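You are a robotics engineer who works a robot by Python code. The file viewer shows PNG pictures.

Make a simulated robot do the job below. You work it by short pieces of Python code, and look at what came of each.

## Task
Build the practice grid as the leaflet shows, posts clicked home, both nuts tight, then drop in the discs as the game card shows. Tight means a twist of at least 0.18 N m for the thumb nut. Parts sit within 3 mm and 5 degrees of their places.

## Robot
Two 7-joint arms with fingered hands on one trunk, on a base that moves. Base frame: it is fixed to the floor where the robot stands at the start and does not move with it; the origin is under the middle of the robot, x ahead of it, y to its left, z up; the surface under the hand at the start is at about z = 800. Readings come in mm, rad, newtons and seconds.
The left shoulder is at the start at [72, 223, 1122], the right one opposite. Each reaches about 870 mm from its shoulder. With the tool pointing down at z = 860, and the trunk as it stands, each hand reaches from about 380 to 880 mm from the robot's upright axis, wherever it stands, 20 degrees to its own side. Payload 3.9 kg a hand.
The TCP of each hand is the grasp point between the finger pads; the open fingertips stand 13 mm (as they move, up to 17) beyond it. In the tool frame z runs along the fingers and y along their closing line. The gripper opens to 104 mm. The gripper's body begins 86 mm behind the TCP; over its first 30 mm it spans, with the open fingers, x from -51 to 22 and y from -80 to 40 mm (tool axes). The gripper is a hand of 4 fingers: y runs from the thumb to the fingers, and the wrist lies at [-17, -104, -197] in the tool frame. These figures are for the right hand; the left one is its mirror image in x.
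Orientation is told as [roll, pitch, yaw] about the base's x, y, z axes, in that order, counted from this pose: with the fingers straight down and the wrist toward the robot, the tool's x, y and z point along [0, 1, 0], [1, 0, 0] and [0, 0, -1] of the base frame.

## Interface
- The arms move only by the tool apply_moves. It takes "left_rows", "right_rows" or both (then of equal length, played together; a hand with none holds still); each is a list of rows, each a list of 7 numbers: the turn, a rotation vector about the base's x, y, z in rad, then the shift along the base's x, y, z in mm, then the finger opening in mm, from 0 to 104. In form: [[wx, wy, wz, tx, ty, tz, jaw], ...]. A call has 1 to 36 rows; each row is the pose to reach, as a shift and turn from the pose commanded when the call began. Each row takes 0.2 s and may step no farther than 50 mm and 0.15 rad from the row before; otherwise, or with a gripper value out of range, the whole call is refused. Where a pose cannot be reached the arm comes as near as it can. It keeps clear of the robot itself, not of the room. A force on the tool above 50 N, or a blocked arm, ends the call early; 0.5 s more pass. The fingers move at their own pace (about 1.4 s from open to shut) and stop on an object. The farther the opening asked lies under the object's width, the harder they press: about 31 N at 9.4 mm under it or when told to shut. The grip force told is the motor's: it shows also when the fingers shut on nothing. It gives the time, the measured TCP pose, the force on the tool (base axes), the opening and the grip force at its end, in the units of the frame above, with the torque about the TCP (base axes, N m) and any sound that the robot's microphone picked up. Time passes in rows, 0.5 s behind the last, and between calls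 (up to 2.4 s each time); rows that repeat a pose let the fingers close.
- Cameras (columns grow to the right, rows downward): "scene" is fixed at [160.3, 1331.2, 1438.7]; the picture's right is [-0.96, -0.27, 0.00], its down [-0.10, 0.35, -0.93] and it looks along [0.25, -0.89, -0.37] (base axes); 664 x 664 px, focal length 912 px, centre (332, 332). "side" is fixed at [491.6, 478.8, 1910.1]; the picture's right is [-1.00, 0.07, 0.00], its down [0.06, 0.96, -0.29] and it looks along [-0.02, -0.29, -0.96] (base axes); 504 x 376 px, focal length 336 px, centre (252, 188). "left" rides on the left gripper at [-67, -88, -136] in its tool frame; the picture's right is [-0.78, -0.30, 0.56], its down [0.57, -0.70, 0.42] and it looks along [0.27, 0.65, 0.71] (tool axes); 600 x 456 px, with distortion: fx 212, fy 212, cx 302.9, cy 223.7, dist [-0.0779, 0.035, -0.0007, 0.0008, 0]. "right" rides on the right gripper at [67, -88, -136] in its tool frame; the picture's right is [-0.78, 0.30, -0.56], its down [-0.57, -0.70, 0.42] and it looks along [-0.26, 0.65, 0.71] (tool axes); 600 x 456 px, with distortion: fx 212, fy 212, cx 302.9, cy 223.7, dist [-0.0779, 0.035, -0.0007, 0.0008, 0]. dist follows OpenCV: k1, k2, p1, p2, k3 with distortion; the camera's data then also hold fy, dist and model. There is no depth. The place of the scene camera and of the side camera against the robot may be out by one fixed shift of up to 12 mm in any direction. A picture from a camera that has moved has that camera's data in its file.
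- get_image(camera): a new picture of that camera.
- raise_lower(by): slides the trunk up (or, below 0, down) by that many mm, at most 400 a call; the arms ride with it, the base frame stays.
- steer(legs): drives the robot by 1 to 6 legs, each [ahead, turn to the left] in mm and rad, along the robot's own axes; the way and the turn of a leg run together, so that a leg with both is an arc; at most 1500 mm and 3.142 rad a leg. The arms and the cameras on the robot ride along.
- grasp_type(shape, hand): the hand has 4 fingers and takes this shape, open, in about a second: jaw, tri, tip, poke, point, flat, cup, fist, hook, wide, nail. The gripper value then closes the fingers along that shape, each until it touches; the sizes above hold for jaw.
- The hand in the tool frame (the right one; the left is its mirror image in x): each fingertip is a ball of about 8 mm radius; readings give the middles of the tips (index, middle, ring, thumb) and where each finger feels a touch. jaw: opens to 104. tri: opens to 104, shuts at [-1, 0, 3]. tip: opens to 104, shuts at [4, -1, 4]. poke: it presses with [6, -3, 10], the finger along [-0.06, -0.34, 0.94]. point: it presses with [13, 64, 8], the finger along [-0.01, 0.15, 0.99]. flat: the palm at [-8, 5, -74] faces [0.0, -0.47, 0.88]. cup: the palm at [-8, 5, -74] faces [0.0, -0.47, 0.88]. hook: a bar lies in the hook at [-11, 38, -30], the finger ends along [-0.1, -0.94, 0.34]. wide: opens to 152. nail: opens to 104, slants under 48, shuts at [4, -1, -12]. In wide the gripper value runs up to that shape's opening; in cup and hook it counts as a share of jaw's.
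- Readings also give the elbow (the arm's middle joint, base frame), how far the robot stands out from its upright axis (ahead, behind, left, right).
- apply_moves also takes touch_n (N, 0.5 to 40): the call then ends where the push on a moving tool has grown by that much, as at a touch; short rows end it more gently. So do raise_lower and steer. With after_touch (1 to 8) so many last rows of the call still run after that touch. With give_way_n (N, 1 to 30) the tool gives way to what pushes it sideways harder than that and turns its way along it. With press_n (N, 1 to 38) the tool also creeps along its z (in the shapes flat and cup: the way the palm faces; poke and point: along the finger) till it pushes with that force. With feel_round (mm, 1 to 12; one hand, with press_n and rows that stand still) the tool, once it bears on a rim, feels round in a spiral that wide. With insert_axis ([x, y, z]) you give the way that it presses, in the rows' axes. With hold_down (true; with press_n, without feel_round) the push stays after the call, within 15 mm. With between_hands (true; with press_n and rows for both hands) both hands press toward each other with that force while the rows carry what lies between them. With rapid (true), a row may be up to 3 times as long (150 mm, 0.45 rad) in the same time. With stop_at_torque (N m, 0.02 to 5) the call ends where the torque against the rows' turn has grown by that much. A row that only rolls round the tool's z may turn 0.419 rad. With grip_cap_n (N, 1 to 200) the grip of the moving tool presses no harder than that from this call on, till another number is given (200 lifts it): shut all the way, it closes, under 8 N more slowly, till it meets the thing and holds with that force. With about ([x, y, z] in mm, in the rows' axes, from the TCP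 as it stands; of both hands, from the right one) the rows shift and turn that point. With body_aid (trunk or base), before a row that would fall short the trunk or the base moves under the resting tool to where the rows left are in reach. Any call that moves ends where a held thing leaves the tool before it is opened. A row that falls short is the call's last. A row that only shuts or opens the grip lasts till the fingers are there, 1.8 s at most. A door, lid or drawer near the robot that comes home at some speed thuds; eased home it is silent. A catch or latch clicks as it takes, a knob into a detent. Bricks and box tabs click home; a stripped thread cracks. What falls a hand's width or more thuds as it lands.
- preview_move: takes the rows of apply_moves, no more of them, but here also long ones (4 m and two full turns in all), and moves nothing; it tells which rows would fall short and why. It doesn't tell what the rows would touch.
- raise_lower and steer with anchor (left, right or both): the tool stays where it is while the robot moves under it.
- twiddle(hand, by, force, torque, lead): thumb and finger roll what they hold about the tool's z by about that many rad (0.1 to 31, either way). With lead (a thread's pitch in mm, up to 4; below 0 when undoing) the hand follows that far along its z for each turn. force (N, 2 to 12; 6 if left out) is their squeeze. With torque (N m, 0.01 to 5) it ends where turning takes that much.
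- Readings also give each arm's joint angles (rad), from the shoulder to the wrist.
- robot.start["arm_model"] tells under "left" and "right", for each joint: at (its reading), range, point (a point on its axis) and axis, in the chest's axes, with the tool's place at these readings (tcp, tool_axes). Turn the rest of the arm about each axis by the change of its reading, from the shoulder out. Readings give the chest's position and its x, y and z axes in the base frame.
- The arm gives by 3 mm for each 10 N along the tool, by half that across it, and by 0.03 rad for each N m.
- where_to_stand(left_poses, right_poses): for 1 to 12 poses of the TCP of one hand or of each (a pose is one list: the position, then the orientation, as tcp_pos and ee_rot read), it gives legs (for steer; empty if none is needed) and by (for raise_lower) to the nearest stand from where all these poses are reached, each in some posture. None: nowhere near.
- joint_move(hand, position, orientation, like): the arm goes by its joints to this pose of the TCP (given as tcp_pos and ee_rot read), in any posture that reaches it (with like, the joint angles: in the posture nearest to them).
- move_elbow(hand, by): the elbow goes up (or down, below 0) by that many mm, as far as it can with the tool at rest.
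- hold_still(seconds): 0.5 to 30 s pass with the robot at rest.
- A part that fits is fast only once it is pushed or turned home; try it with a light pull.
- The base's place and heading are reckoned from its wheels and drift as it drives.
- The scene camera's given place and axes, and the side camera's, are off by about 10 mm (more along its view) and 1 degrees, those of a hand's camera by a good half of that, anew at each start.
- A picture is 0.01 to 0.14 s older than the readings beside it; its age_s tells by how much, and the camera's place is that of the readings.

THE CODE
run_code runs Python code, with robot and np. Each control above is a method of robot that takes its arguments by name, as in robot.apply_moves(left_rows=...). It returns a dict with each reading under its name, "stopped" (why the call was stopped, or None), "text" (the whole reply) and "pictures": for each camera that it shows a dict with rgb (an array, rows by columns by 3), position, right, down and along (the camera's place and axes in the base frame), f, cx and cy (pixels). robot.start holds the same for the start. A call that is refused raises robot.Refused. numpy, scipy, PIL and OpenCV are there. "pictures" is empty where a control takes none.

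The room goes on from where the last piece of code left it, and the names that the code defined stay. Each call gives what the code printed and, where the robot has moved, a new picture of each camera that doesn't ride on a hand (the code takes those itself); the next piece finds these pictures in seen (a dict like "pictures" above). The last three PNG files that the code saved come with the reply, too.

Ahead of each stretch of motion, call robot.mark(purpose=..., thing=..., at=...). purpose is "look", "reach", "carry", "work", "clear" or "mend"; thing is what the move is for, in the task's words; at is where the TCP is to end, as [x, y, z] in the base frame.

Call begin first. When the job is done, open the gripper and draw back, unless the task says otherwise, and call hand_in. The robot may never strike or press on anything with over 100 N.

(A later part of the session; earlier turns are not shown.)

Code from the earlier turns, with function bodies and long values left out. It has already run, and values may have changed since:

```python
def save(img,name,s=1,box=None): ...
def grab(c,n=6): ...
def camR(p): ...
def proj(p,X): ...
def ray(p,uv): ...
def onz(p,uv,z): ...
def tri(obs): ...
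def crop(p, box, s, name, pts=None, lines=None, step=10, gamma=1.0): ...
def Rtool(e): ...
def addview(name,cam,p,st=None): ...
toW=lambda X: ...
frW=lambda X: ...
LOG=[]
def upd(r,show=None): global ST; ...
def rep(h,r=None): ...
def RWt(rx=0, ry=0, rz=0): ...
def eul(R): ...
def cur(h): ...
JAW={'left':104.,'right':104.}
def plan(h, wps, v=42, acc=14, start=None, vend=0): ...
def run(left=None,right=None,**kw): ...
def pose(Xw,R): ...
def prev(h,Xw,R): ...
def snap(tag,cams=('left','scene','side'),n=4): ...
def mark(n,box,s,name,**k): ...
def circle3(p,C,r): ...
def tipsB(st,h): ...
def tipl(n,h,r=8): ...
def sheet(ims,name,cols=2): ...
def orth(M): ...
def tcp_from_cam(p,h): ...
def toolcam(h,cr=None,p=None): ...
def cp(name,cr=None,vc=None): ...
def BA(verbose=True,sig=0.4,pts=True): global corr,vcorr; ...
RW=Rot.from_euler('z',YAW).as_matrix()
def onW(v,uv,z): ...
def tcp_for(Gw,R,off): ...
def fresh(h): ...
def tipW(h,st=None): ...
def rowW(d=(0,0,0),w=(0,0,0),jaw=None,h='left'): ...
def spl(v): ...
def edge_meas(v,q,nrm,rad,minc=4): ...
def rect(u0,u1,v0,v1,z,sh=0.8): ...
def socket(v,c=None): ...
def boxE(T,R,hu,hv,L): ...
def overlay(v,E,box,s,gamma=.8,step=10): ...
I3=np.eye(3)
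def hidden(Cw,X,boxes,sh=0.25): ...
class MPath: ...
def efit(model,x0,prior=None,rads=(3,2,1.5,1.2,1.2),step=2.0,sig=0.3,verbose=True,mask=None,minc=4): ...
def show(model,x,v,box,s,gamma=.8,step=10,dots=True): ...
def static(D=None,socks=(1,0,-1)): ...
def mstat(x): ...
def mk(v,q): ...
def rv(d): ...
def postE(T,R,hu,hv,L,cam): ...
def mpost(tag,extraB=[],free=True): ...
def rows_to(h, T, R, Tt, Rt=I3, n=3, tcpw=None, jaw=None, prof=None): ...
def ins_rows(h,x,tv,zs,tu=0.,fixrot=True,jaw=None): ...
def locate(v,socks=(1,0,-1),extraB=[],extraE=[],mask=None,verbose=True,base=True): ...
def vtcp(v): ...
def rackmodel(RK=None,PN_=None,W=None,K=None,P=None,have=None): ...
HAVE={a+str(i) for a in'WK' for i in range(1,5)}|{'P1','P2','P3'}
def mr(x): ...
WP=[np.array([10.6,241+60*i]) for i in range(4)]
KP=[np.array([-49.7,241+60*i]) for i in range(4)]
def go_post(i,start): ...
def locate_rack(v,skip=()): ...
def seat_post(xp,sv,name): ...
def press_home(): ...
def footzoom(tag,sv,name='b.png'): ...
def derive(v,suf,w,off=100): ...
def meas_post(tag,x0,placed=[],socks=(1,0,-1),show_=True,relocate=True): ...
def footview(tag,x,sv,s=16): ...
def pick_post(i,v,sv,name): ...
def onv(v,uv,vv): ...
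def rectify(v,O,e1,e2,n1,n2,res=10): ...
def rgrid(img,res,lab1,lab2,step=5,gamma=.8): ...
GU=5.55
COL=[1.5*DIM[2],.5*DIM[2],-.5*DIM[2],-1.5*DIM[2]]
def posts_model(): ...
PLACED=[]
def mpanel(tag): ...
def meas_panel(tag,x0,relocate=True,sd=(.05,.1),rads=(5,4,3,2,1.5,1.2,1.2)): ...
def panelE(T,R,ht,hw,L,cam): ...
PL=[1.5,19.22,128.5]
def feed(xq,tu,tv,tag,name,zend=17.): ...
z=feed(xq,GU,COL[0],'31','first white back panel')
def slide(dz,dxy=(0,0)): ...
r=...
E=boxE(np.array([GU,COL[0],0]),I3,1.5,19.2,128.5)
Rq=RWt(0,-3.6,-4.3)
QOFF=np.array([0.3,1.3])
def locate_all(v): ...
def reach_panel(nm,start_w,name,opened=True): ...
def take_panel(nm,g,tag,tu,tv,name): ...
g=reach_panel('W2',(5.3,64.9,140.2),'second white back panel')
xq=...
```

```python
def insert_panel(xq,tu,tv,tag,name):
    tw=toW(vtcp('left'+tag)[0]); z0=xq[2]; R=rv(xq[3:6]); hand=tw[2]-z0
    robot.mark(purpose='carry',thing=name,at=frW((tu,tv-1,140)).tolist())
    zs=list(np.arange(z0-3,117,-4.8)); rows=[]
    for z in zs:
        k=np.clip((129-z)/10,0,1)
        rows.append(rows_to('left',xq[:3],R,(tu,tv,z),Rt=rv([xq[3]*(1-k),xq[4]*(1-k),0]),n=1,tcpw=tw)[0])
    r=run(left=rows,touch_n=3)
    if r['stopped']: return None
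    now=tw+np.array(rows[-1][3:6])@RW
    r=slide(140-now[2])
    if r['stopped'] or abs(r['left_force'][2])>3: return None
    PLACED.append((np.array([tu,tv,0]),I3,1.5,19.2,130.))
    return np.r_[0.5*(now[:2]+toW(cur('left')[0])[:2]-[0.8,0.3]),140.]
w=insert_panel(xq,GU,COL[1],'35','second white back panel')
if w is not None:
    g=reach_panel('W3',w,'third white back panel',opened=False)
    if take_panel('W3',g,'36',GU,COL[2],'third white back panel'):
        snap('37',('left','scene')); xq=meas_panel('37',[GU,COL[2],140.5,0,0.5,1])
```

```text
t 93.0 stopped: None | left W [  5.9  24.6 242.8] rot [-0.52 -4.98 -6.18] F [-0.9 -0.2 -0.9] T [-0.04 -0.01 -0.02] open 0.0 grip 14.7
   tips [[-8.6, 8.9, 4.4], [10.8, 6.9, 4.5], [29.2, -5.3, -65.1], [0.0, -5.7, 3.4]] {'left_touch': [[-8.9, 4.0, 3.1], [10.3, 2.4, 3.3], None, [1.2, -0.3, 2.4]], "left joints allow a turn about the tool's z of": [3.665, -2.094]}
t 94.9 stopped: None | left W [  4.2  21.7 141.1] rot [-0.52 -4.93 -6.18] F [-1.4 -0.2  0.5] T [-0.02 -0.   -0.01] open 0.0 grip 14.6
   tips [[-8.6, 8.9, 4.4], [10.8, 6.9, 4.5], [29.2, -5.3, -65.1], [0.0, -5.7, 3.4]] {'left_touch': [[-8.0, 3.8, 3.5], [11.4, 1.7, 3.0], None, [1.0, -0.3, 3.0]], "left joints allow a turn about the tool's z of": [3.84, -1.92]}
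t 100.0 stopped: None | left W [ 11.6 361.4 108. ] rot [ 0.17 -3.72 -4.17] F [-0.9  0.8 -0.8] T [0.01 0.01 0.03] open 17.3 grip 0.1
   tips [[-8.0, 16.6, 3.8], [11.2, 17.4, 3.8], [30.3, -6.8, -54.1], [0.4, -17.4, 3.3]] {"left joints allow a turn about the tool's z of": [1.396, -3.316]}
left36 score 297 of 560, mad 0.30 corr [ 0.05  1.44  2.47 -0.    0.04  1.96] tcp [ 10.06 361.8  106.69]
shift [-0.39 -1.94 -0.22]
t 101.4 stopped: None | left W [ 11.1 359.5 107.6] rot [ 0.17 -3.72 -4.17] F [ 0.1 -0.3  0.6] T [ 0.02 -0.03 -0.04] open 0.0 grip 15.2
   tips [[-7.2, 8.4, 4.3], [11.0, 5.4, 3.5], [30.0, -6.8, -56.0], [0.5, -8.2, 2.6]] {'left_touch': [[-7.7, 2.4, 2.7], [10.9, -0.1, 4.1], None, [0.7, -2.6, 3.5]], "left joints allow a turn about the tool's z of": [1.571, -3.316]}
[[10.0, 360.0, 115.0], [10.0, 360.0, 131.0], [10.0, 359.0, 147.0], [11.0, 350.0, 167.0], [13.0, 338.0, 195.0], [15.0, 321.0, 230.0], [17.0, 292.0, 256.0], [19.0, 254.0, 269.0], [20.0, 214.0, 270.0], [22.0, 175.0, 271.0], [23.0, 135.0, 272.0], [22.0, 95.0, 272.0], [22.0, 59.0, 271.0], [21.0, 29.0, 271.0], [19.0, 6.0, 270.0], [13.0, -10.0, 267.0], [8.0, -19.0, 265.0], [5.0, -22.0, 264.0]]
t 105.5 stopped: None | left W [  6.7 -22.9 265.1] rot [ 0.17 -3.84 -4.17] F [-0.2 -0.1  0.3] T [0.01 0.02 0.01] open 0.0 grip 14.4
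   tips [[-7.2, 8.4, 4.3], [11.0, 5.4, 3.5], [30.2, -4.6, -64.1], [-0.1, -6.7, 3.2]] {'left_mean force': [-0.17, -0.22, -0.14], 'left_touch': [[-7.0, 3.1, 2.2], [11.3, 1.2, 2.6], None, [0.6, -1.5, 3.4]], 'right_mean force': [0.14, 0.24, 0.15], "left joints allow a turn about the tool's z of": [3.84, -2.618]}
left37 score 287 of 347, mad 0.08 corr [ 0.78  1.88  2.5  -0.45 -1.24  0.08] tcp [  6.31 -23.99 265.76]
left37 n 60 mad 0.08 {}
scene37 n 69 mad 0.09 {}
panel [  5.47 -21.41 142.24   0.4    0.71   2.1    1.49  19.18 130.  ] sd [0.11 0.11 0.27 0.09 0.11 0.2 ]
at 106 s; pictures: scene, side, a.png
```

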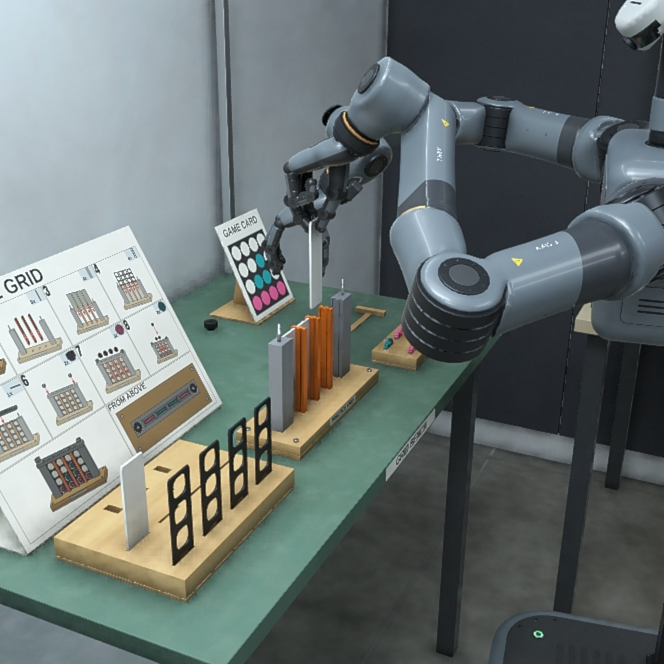

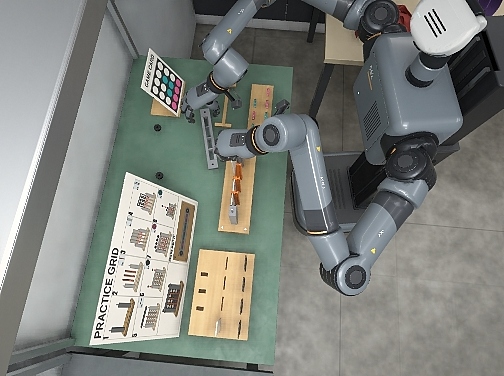

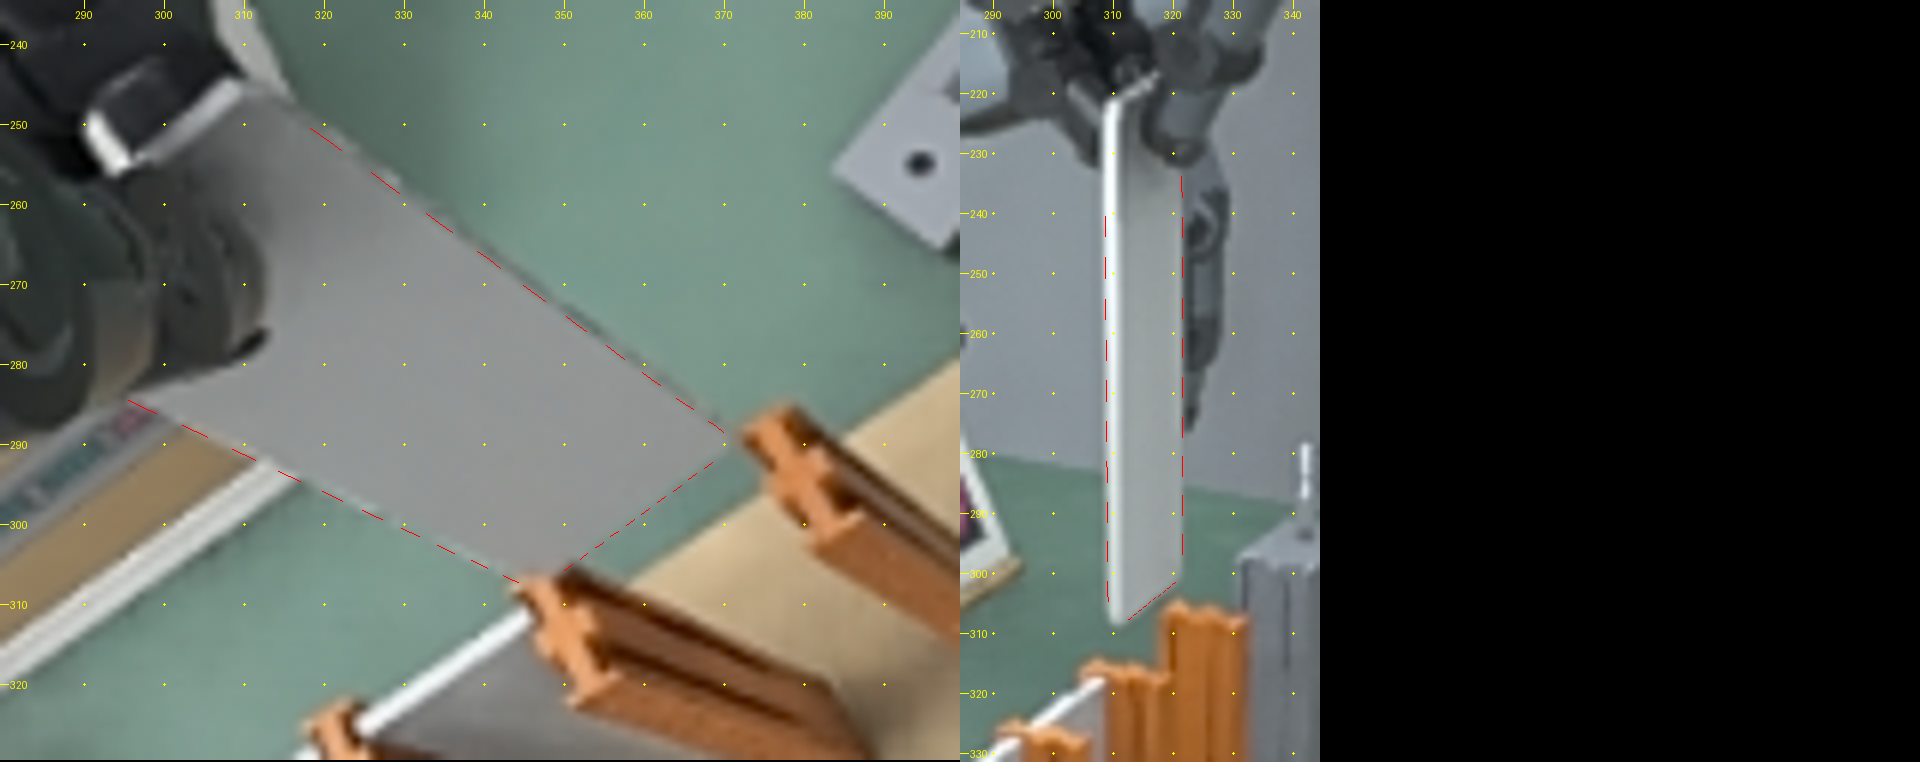

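```python
def take_panel(nm,g,tag,tu,tv,name):
    snap(tag,('left',)); locate_all('left'+tag); a,Ra=vtcp('left'+tag); w=0.6*toW(a)+0.4*toW(cur('left')[0]); d=g-w; d[2]*=0.6; print('shift',d)
    if np.abs(d).max()>5: print('too far'); return False
    mv=np.abs(d).max()>0.7
    r=run(left=([rowW(d,jaw=14)] if mv else [])+[rowW(d if mv else (0,0,0),jaw=0)],grip_cap_n=15)
    if sum(t is not None for t in r.get('left_touch',[]))<3: print('not three touches'); return False
    HAVE.discard(nm); w0=g if mv else w
    end=np.array([tu-QOFF[0]-0.5,tv-QOFF[1]+0.8,123+139]); s=np.sign(tu)
    robot.mark(purpose='carry',thing=name,at=frW((end[0],end[1],140)).tolist())
    Re=RW@rv([-.4,-.8,-1.9])@RW.T@Ra
    wp=[dict(p=frW(w0+[0,0,38]),r=6,v=17),dict(p=frW((0.5*(w0[0]+23*s),w0[1]-0.25*(w0[1]-150),268)),r=75,R=Re),dict(p=frW((23*s,140,272)),r=30),dict(p=frW((21*s,min(end[1]+25,72),271)),r=18),dict(p=frW(end))]
    rows=plan('left',wp,v=42,acc=10,start=(frW(w0),Ra))
    r=run(left=rows+[rows[-1]]*2); return not r['stopped']
w=insert_panel(xq,GU,COL[2],'37','third white back panel')
if w is not None:
    g=reach_panel('W4',w,'fourth white back panel',opened=False)
    if take_panel('W4',g,'38',GU,COL[3],'fourth white back panel'):
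        snap('39',('left','scene')); xq=meas_panel('39',[GU,COL[3],140.5,0,0,0])
```

```text
t 106.9 stopped: None | left W [  3.7 -23.1 241.7] rot [-0.06 -4.47 -6.29] F [ 0.3 -0.5 -0.3] T [0.01 0.02 0.  ] open 0.0 grip 15.3
   tips [[-7.2, 8.4, 4.3], [11.0, 5.4, 3.5], [30.2, -4.6, -64.1], [-0.1, -6.7, 3.2]] {'left_touch': [[-8.5, 3.5, 2.2], [10.4, 0.9, 3.8], None, [1.1, -0.8, 3.2]], "left joints allow a turn about the tool's z of": [3.84, -2.618]}
t 108.8 stopped: None | left W [  6.8 -22.7 138.1] rot [-0.17 -4.35 -6.29] F [ 0.   1.1 -0.3] T [-0.01 -0.02  0.  ] open 0.0 grip 14.8
   tips [[-7.2, 8.4, 4.3], [11.0, 5.4, 3.5], [30.2, -4.6, -64.1], [-0.1, -6.7, 3.2]] {'left_touch': [[-7.8, 3.5, 2.3], [11.5, 1.1, 2.8], None, [1.5, -1.0, 3.2]], "left joints allow a turn about the tool's z of": [4.014, -1.745]}
t 114.3 stopped: None | left W [  8.4 420.8 105. ] rot [ 0.11 -3.32 -4.34] F [ 0.2 -0.1 -0.8] T [-0.02 -0.    0.  ] open 17.0 grip 0.0
   tips [[-7.8, 17.0, 3.6], [10.6, 16.4, 4.3], [29.9, -6.9, -53.4], [0.5, -18.6, 2.8]] {"left joints allow a turn about the tool's z of": [0.873, -2.967]}
left38 score 212 of 406, mad 0.29 corr [1.44 2.61 2.71 0.26 0.74 0.63] tcp [  8.65 420.12 105.1 ]
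shift [ 1.76 -0.67  1.16]
t 116.0 stopped: None | left W [ 11.6 418.6 104.4] rot [-0.   -3.32 -4.34] F [0.1 0.1 0.1] T [-0.01 -0.01  0.  ] open 0.2 grip 15.6
   tips [[-7.4, 6.8, 4.6], [11.0, 4.7, 3.7], [29.2, -7.2, -58.1], [0.7, -8.1, 1.8]] {'left_touch': [[-8.7, 2.1, 3.1], [11.2, 0.2, 2.8], None, [1.0, -2.0, 3.7]], "left joints allow a turn about the tool's z of": [0.873, -2.793]}
t 120.5 stopped: None | left W [  5.7 -69.  260.4] rot [-0.52 -4.41 -6.23] F [ 0.  -0.3 -0.4] T [ 0.01 -0.01 -0.03] open 0.2 grip 15.2
   tips [[-7.4, 6.8, 4.6], [10.8, 5.1, 4.3], [30.1, -3.8, -65.3], [0.7, -8.1, 1.8]] {'left_mean force': [-0.12, 0.13, -0.48], 'left_touch': [[-7.4, 1.9, 2.4], [11.9, -0.5, 2.8], None, [1.3, -2.2, 2.3]], 'right_mean force': [-0.45, -0.23, -0.29], "left joints allow a turn about the tool's z of": [3.84, -2.443]}
left39 score 296 of 366, mad 0.09 corr [-0.17  0.71  2.98  0.79 -0.47 -0.42] tcp [  5.02 -70.05 260.99]
left39 n 60 mad 0.08 {}
scene39 n 66 mad 0.09 {}
panel [  4.04 -70.21 139.78  -1.2    0.54  -0.32   1.5   19.21 130.  ] sd [0.12 0.11 0.28 0.1  0.11 0.2 ]
at 121 s; pictures: scene, side, a.png
```

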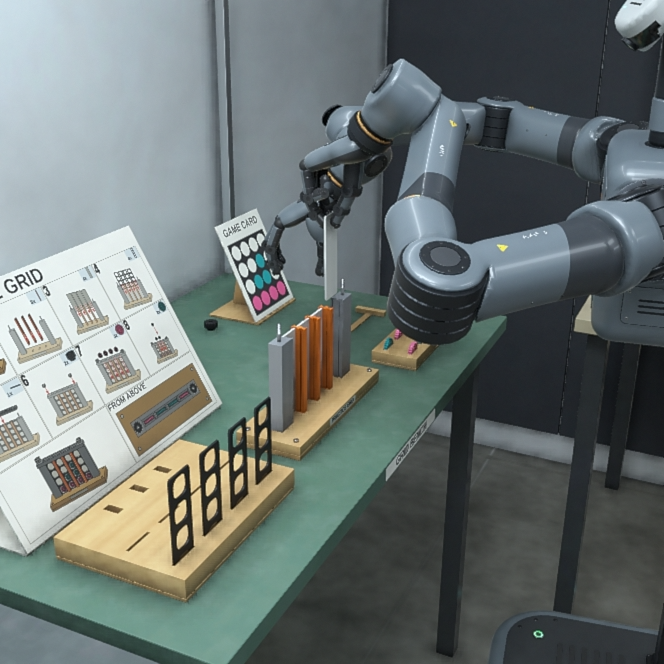

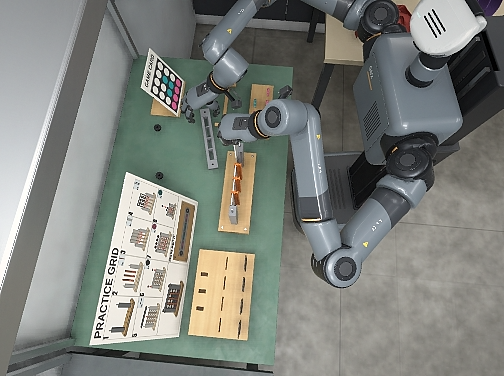

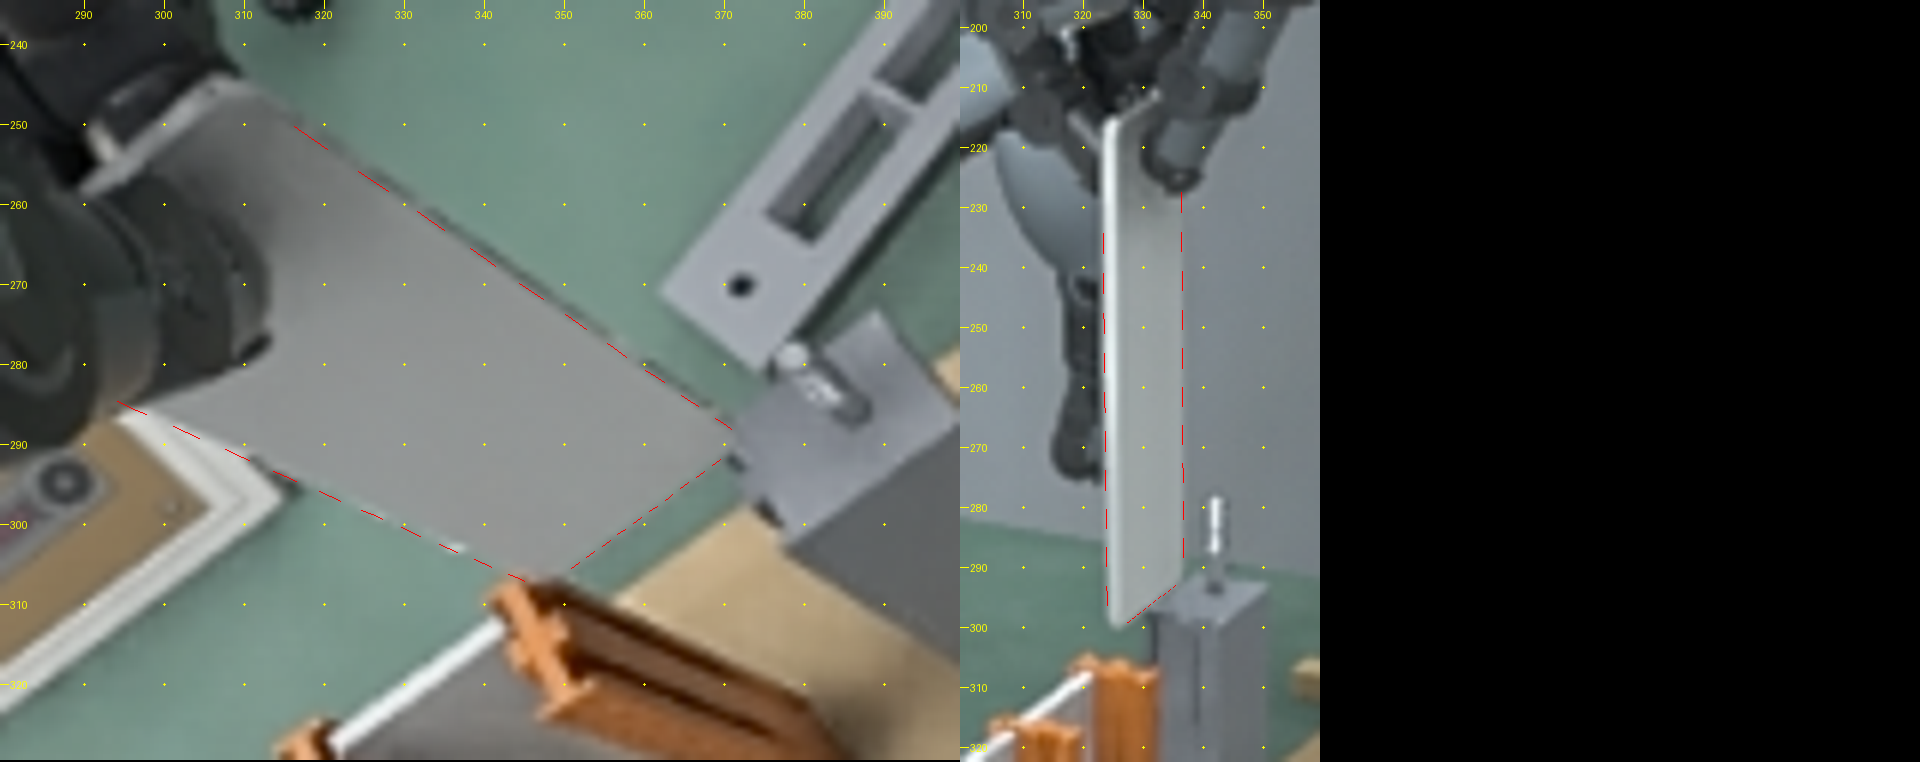

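```python
ims=[]
for v,i in(('left1',0),('left11',1),('left0',0),('scene0',3)):
    if v=='left11': continue
    c=KP[i]; ims.append(rgrid(rectify(v,(c[0]-1.5,c[1]+25,120),(0,-1,0),(0,0,-1),50,115,8),8,lambda i:25-i,lambda j:120-j))
c=KP[0]; ims.append(rgrid(rectify('left28',(c[0]+1.5,c[1]+25,120),(0,-1,0),(0,0,-1),50,115,8),8,lambda i:25-i,lambda j:120-j))
sheet(ims,'a.png',4)
crop(cp('scene39'),(160,390,285,570),7,'b.png')
```

```text
at 121 s; pictures: a.png, b.png
```

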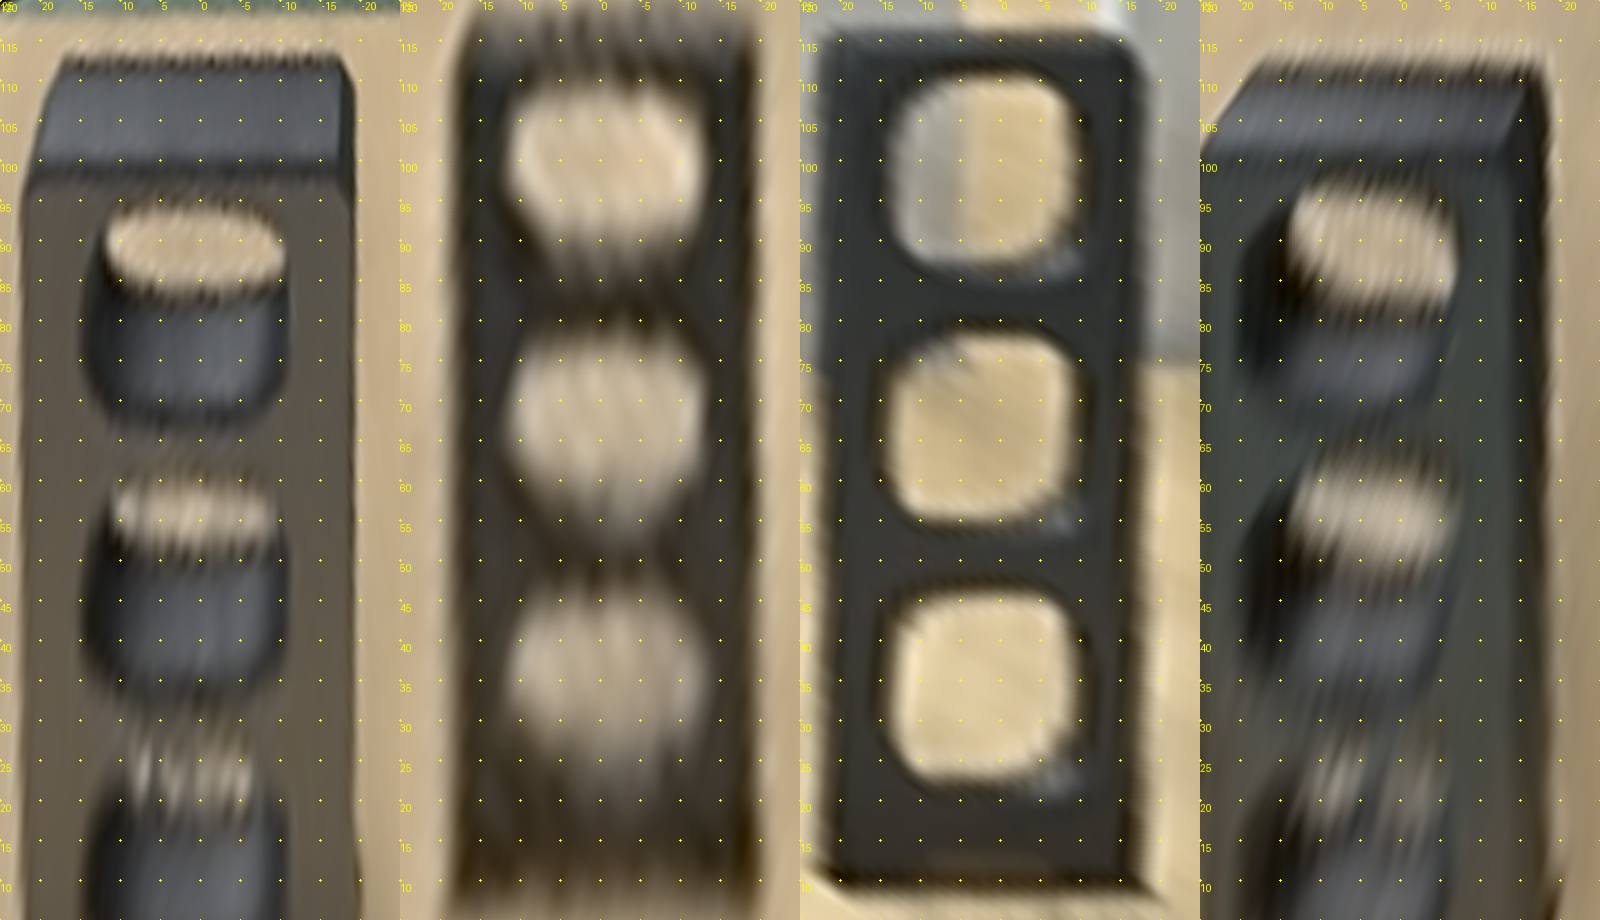

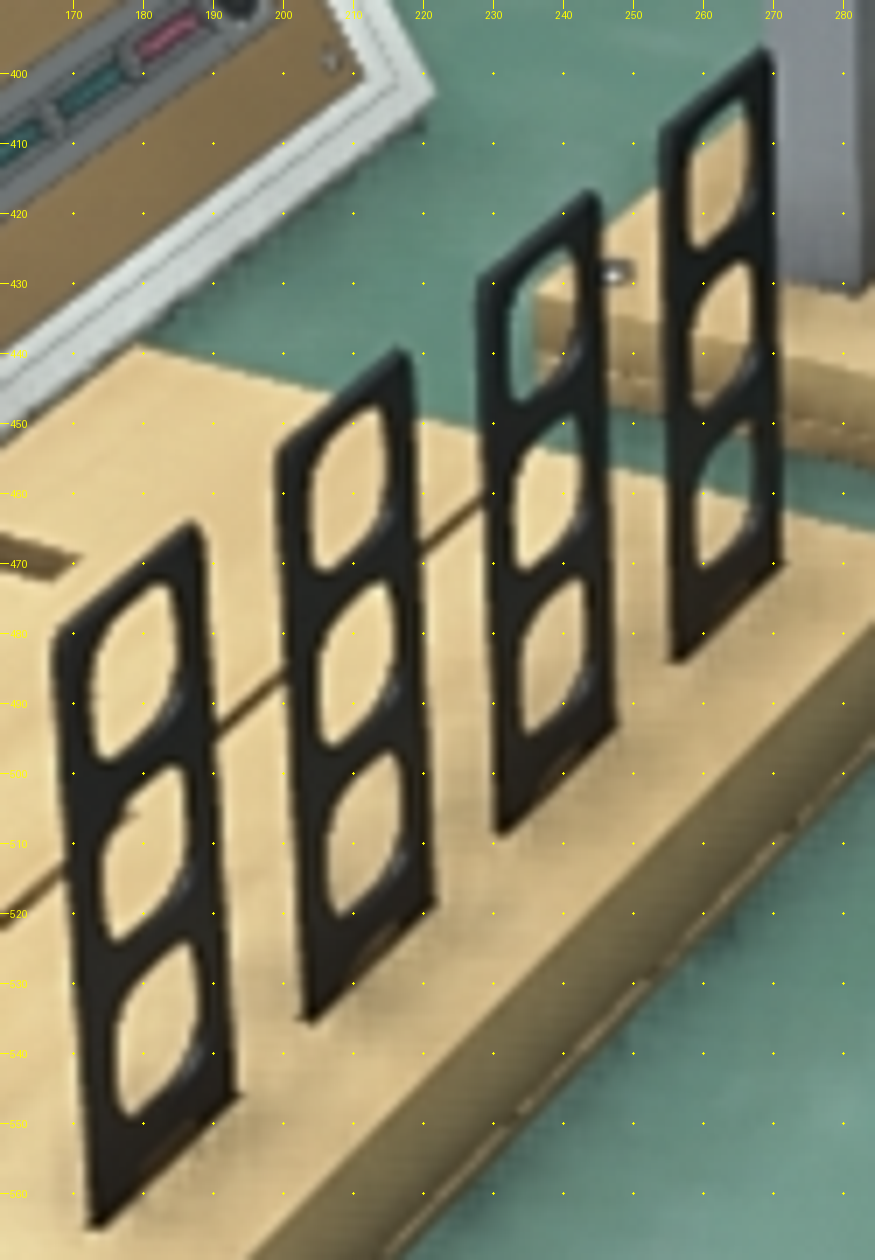

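```python
def insert_panel(xq,tu,tv,tag,name,zend=140):
    tw=toW(vtcp('left'+tag)[0]); z0=xq[2]; R=rv(xq[3:6])
    robot.mark(purpose='carry',thing=name,at=frW((tu,tv-1,zend)).tolist())
    zs=list(np.arange(z0-3,117,-4.8)); rows=[]
    if np.hypot(xq[0]-tu,xq[1]-tv)>2.5: zs=[z0-1]+zs
    for z in zs:
        k=np.clip((129-z)/10,0,1)
        rows.append(rows_to('left',xq[:3],R,(tu,tv,z),Rt=rv([xq[3]*(1-k),xq[4]*(1-k),0]),n=1,tcpw=tw)[0])
    r=run(left=rows,touch_n=3)
    if r['stopped']: return None
    now=tw+np.array(rows[-1][3:6])@RW
    r=slide(zend-now[2])
    if r['stopped'] or abs(r['left_force'][2])>3: return None
    PLACED.append((np.array([tu,tv,0]),I3,1.5,19.2,130.))
    return np.r_[0.5*(now[:2]+toW(cur('left')[0])[:2]-[0.8,0.3]),zend]
def reach_panel(nm,start_w,name,opened=True,gz=107.):
    c=(WP if nm[0]=='W' else KP)[int(nm[1])-1]; g=np.r_[c-QOFF,gz]
    w0=np.array(start_w,float); start=(frW(w0),cur('left')[1]); pre=[] if opened else [rowW(jaw=10),rowW(jaw=18)]; JAW['left']=18.
    gc=g-[0,1.5,-1]
    b=plan('left',[dict(p=frW(w0+[0,0,44]),r=22,v=24),dict(p=frW((0.5*(w0[0]+g[0]),max(150,w0[1]+90),184)),R=Rq,r=50),dict(p=frW(gc+[0,0,46]),r=32),dict(p=frW(gc),v=16)],v=44,acc=12,start=start)
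    robot.mark(purpose='reach',thing=name,at=frW(g).tolist())
    r=run(left=pre+b+[b[-1]]); return g
w=insert_panel(xq,GU,COL[3],'39','fourth white back panel')
if w is not None:
    g=reach_panel('K1',w,'first black front panel',opened=False,gz=113.)
    snap('40',('left','scene')); locate_all('left40'); print(tipW('left'))
    E=boxE(np.r_[KP[0],0],I3,1.5,19.2,112.8)
    sheet([overlay('left40',E,(270,220,380,320),8),overlay('scene40',E,(230,375,290,435),13,step=5)],'a.png')
```

```text
t 122.1 stopped: None | left W [  5.4 -66.4 239. ] rot [ 0.63 -4.53 -5.83] F [-0.6  0.3  0.5] T [-0.02  0.01 -0.01] open 0.2 grip 14.8
   tips [[-7.4, 6.8, 4.6], [10.8, 5.1, 4.3], [30.1, -3.8, -65.3], [0.7, -8.1, 1.8]] {'left_touch': [[-8.6, 2.3, 3.7], [11.2, -0.1, 2.6], None, [1.0, -2.1, 3.9]], "left joints allow a turn about the tool's z of": [4.014, -1.92]}
t 124.2 stopped: None | left W [  7.1 -66.8 139.9] rot [ 0.63 -4.53 -5.83] F [-0.2  1.1  0.8] T [-0.01 -0.02 -0.01] open 0.2 grip 14.9
   tips [[-7.4, 6.8, 4.6], [10.8, 5.1, 4.3], [30.1, -3.8, -65.3], [0.7, -8.1, 1.8]] {'left_touch': [[-8.3, 2.0, 3.0], [11.0, 0.1, 2.7], None, [0.3, -3.0, 3.0]], "left joints allow a turn about the tool's z of": [3.665, -1.396]}
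t 129.4 stopped: None | left W [-50.  239.5 113.6] rot [ 0.17 -3.78 -4.57] F [-0.7  0.3  0.6] T [0.01 0.01 0.02] open 17.8 grip 0.0
   tips [[-8.6, 17.1, 3.7], [10.4, 17.4, 5.0], [29.8, -7.5, -53.3], [0.0, -17.2, 3.4]] {"left joints allow a turn about the tool's z of": [0.0, 0.0]}
left40 score 418 of 580, mad 0.15 corr [ 2.2  -0.28  3.49 -0.19  0.68  0.41] tcp [-50.72 240.23 112.81]
[[-33.4  229.53 111.01]
 [-31.51 248.44 109.79]
 [-58.58 269.9  166.38]
 [-66.85 240.83 109.07]]
at 129 s; pictures: scene, side, a.png
```

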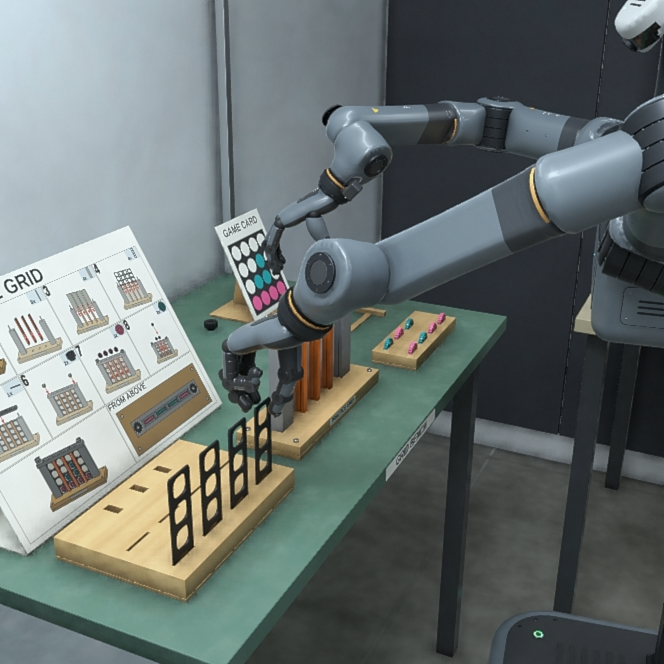

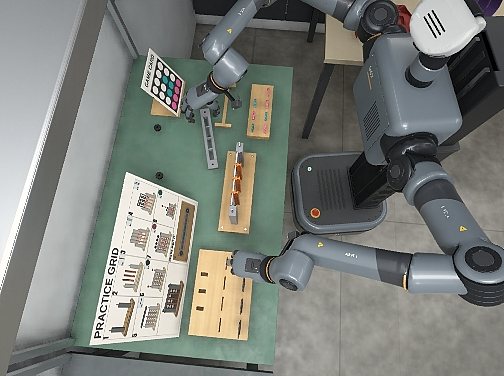

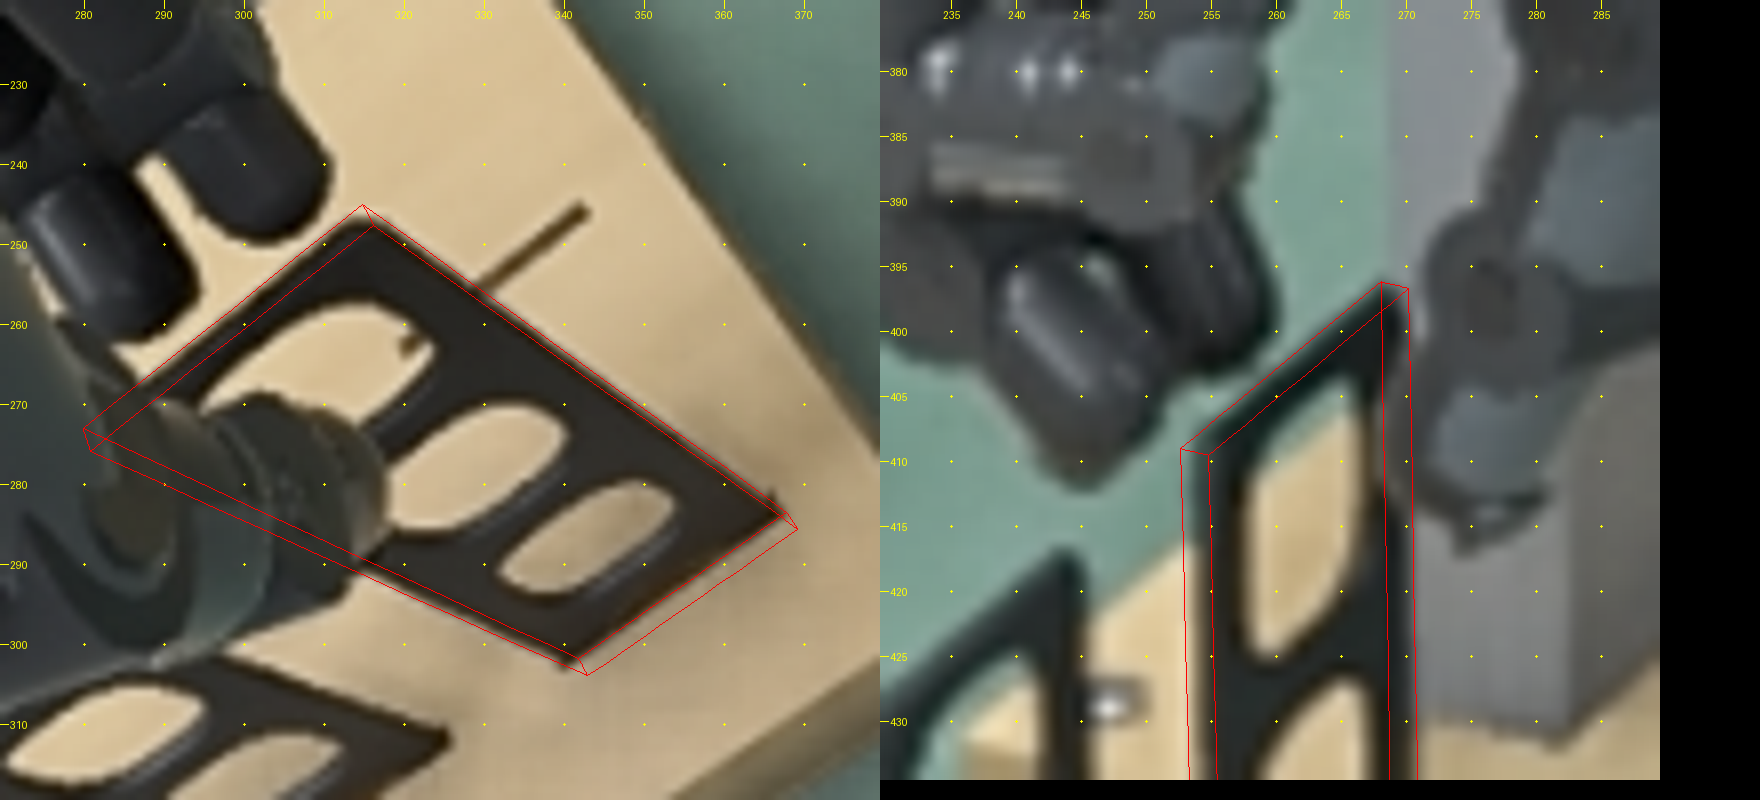

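```python
rng=np.array(robot.start['arm_model']['left']['range'])
for L in LOG[-9:]: print(L['t'],L['left_joint angles'],L['left_elbow'],L['chest position'])
print(rng.T)
def carry_rows(w0,Ra,tu,tv,hz):
    end=np.array([tu-QOFF[0]-0.5,tv-QOFF[1]+1.5,hz+139]); s=np.sign(tu); dz=hz-123
    Re=RW@rv([-.2,-.8,-1.9])@RW.T@Ra
    wp=[dict(p=frW(w0+[0,0,38]),r=6,v=17),dict(p=frW((0.5*(w0[0]+23*s),w0[1]-0.25*(w0[1]-150),268+dz)),r=75,R=Re),dict(p=frW((23*s,140,272+dz)),r=30),dict(p=frW((21*s,min(end[1]+25,72),271+dz)),r=18),dict(p=frW(end))]
    return plan('left',wp,v=42,acc=10,start=(frW(w0),Ra)),end
rows,end=carry_rows(g,cur('left')[1],-GU,COL[0],129)
print(robot.preview_move(left_rows=rows)['text'])
print((np.array(rows)[:,3:6]@RW+g).round(0).tolist())
```

```text
105.5 [0.977, 1.114, -0.508, 2.337, 1.119, -1.627, 0.995] [274.9, 440.4, 1100.7] [0.2, 0.3, 1125.1]
106.9 [0.895, 1.133, -0.508, 2.375, 1.073, -1.557, 0.965] [261.6, 445.7, 1089.1] [0.1, 0.4, 1125.1]
108.8 [0.681, 1.14, -0.677, 2.407, 0.778, -1.368, 0.995] [229.2, 458.7, 1051.9] [0.3, 0.3, 1125.3]
114.3 [0.302, 1.356, -0.073, 1.433, 1.541, -1.08, -0.3] [147.6, 500.9, 1072.8] [-0.2, -1.5, 1121.3]
116.0 [0.311, 1.351, -0.08, 1.431, 1.536, -1.08, -0.298] [150.1, 501.3, 1070.7] [-0.1, -1.4, 1121.3]
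120.5 [1.089, 1.063, -0.642, 2.347, 1.093, -1.607, 1.084] [295.4, 422.2, 1109.9] [0.4, 0.5, 1124.4]
122.1 [1.065, 1.086, -0.688, 2.372, 1.038, -1.578, 1.098] [288.7, 429.7, 1106.0] [-0.3, 0.1, 1122.8]
124.2 [0.873, 1.075, -0.862, 2.398, 0.742, -1.431, 1.134] [268.7, 438.2, 1060.7] [-0.5, 0.1, 1122.8]
129.4 [0.284, 2.183, -0.604, 2.251, 1.621, -0.321, 0.4] [78.3, 467.3, 1282.6] [-1.0, -0.5, 1122.4]
[[-1.15 -0.4  -2.57  0.03 -2.86 -2.01 -3.  ]
 [ 2.97  2.57  2.57  2.51  2.86  2.01  3.  ]]
every row is in reach
left fingertips at the last pose, as now bent (base frame): [[533.0, 197.0, 1088.0], [538.0, 216.0, 1088.0], [516.0, 242.0, 1144.0], [502.0, 214.0, 1086.0]]
[[-50.0, 240.0, 122.0], [-50.0, 240.0, 138.0], [-50.0, 239.0, 155.0], [-47.0, 235.0, 179.0], [-43.0, 229.0, 211.0], [-39.0, 220.0, 251.0], [-32.0, 188.0, 275.0], [-25.0, 150.0, 277.0], [-22.0, 118.0, 278.0], [-22.0, 93.0, 277.0], [-18.0, 75.0, 275.0], [-10.0, 68.0, 270.0], [-6.0, 66.0, 268.0]]
at 129 s; pictures: scene, side
```

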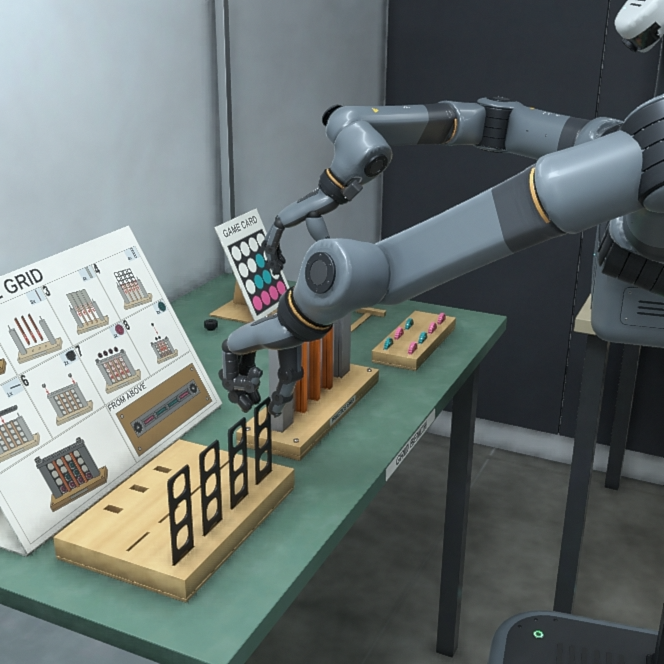

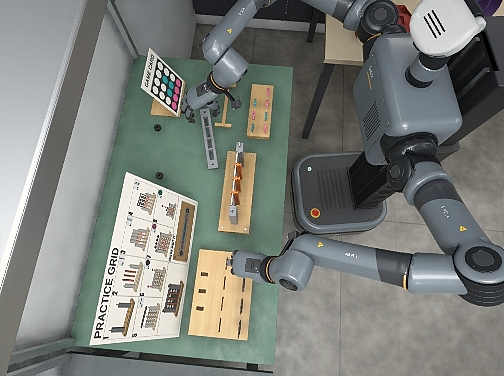

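```python
r=run(left=[rowW((0,0,0),jaw=0)],grip_cap_n=15)
snap('41',('left','scene'))
sheet([crop(cp('left41'),(270,220,380,320),8,None,gamma=.6),crop(cp('scene41'),(230,375,290,435),13,None,step=5,gamma=.6)],'a.png')
```

```text
t 130.9 stopped: None | left W [-49.7 239.5 113.7] rot [ 0.23 -3.78 -4.57] F [ 0.8  0.3 -0.3] T [-0.    0.02  0.01] open 0.0 grip 14.7
   tips [[-7.7, 6.2, 3.6], [11.0, 4.0, 3.3], [30.7, -6.4, -58.1], [-0.7, -8.3, 2.1]] {'left_mean force': [0.13, 0.0, 0.15], 'left_touch': [[-7.8, 0.9, 1.5], [11.8, -0.8, 2.6], None, [1.2, -3.8, 1.3]], 'right_mean force': [-0.01, 0.0, 0.05], "left joints allow a turn about the tool's z of": [0.0, 0.0]}
at 131 s; pictures: scene, side, a.png
```

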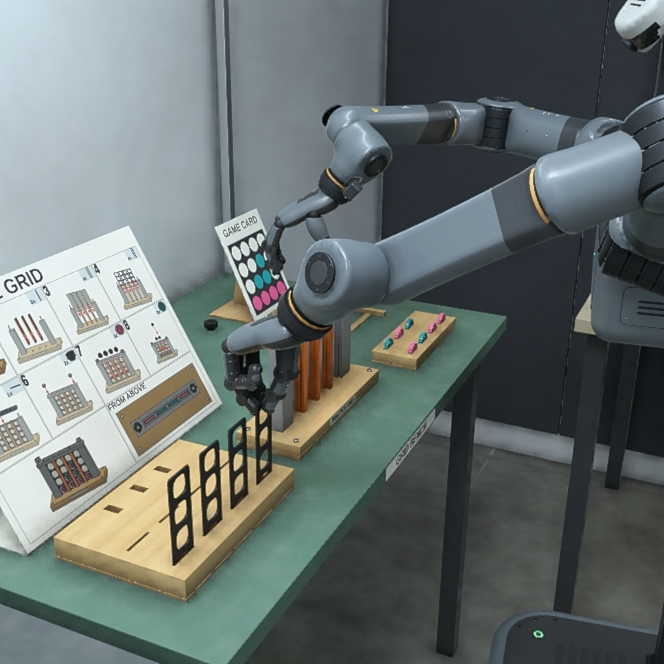

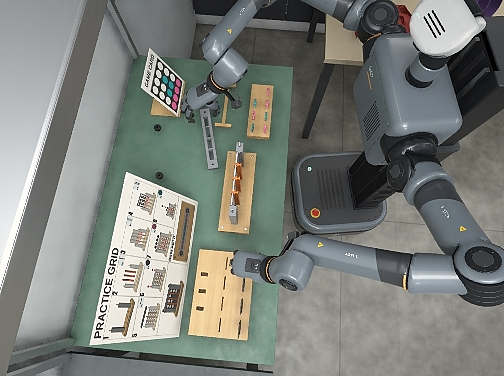

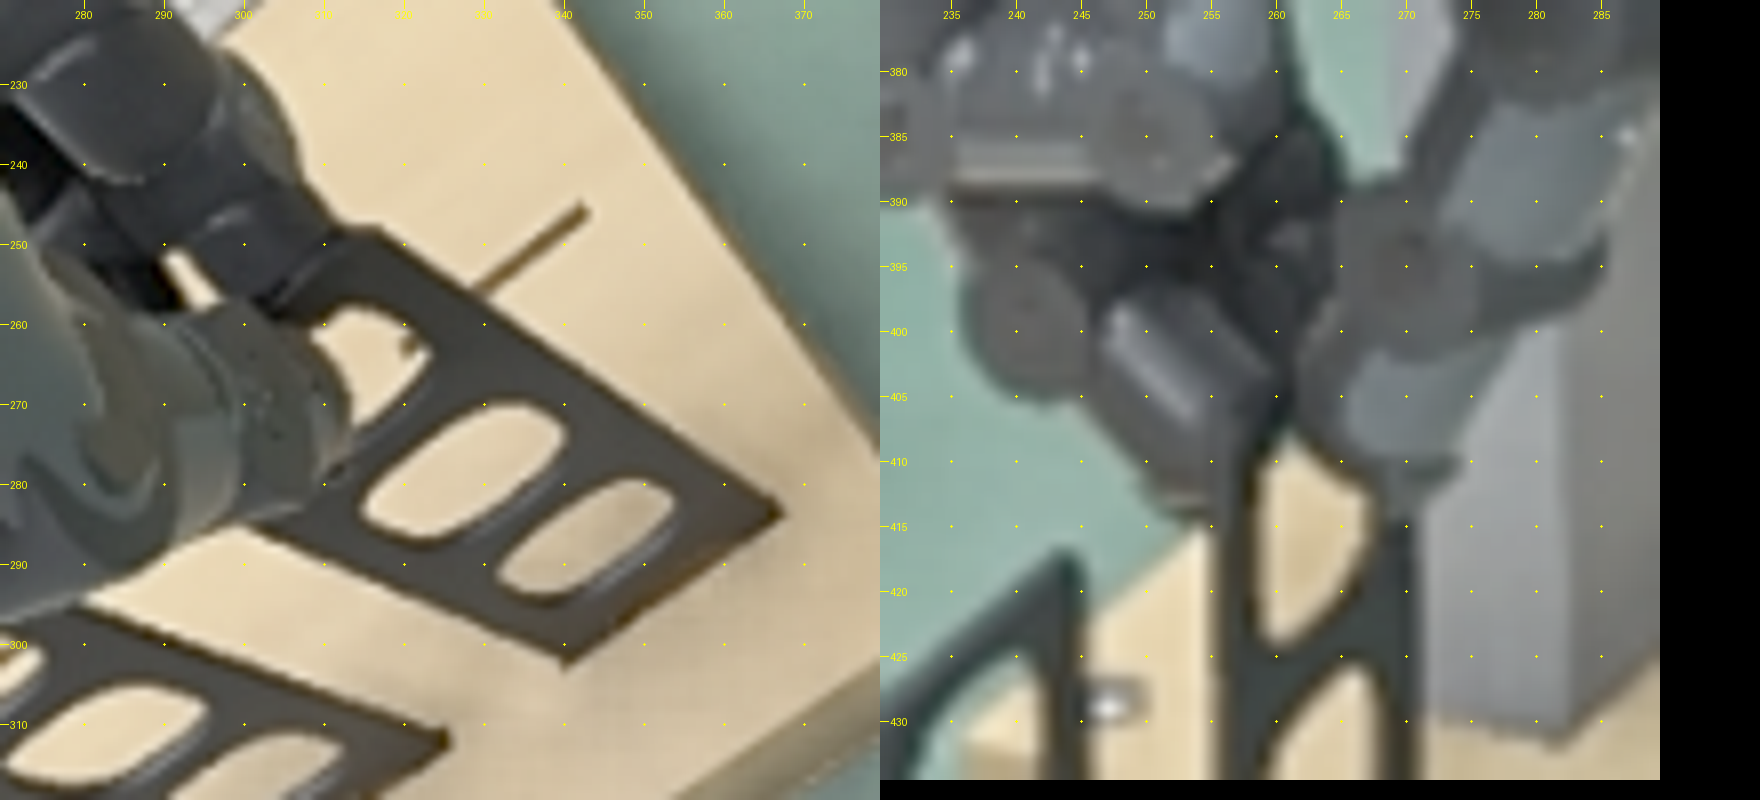

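```python
HAVE.discard('K1'); WHITE=False
rows,end=carry_rows(np.array([-50.3,239.9,113.2]),cur('left')[1],-GU,COL[0],130)
robot.mark(purpose='carry',thing='first black front panel',at=frW((end[0],end[1],143.5)).tolist())
r=run(left=rows+[rows[-1]]*2); print(r['left_joint angles'],r['left_elbow'])
snap('42',('left','scene')); xq=meas_panel('42',[-GU,COL[0],140,0,0,0],sd=(.05,.4))
```

```text
t 134.1 stopped: None | left W [ -4.9  65.9 271.3] rot [-0.11 -4.7  -6.63] F [ 0.7 -0.5 -0.6] T [0.03 0.01 0.02] open 0.0 grip 14.6
   tips [[-7.1, 4.6, 4.0], [11.2, 4.4, 3.7], [29.7, -4.5, -63.3], [-0.7, -8.3, 2.1]] {'left_mean force': [0.1, -0.2, 0.01], 'left_touch': [[-8.1, 0.8, 1.0], [11.6, -0.7, 1.9], None, [1.0, -2.5, 0.6]], 'right_mean force': [0.3, 0.24, -0.49], "left joints allow a turn about the tool's z of": [1.92, -1.571]}
[-0.044, 2.32, 0.354, 2.262, 1.855, -0.681, 0.724] [102.7, 427.7, 1326.3]
left42 score 229 of 290, mad 0.09 corr [-0.2   1.68  2.38  0.58 -0.59 -1.25] tcp [ -5.66  65.47 271.94]
left42 n 52 mad 0.08 {}
scene42 n 56 mad 0.38 {}
panel [ -3.67  69.39 142.29   1.95  -4.56   0.4    1.5   19.65 130.  ] sd [0.18 0.14 0.34 0.1  0.14 0.26]
at 134 s; pictures: scene, side, a.png
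```

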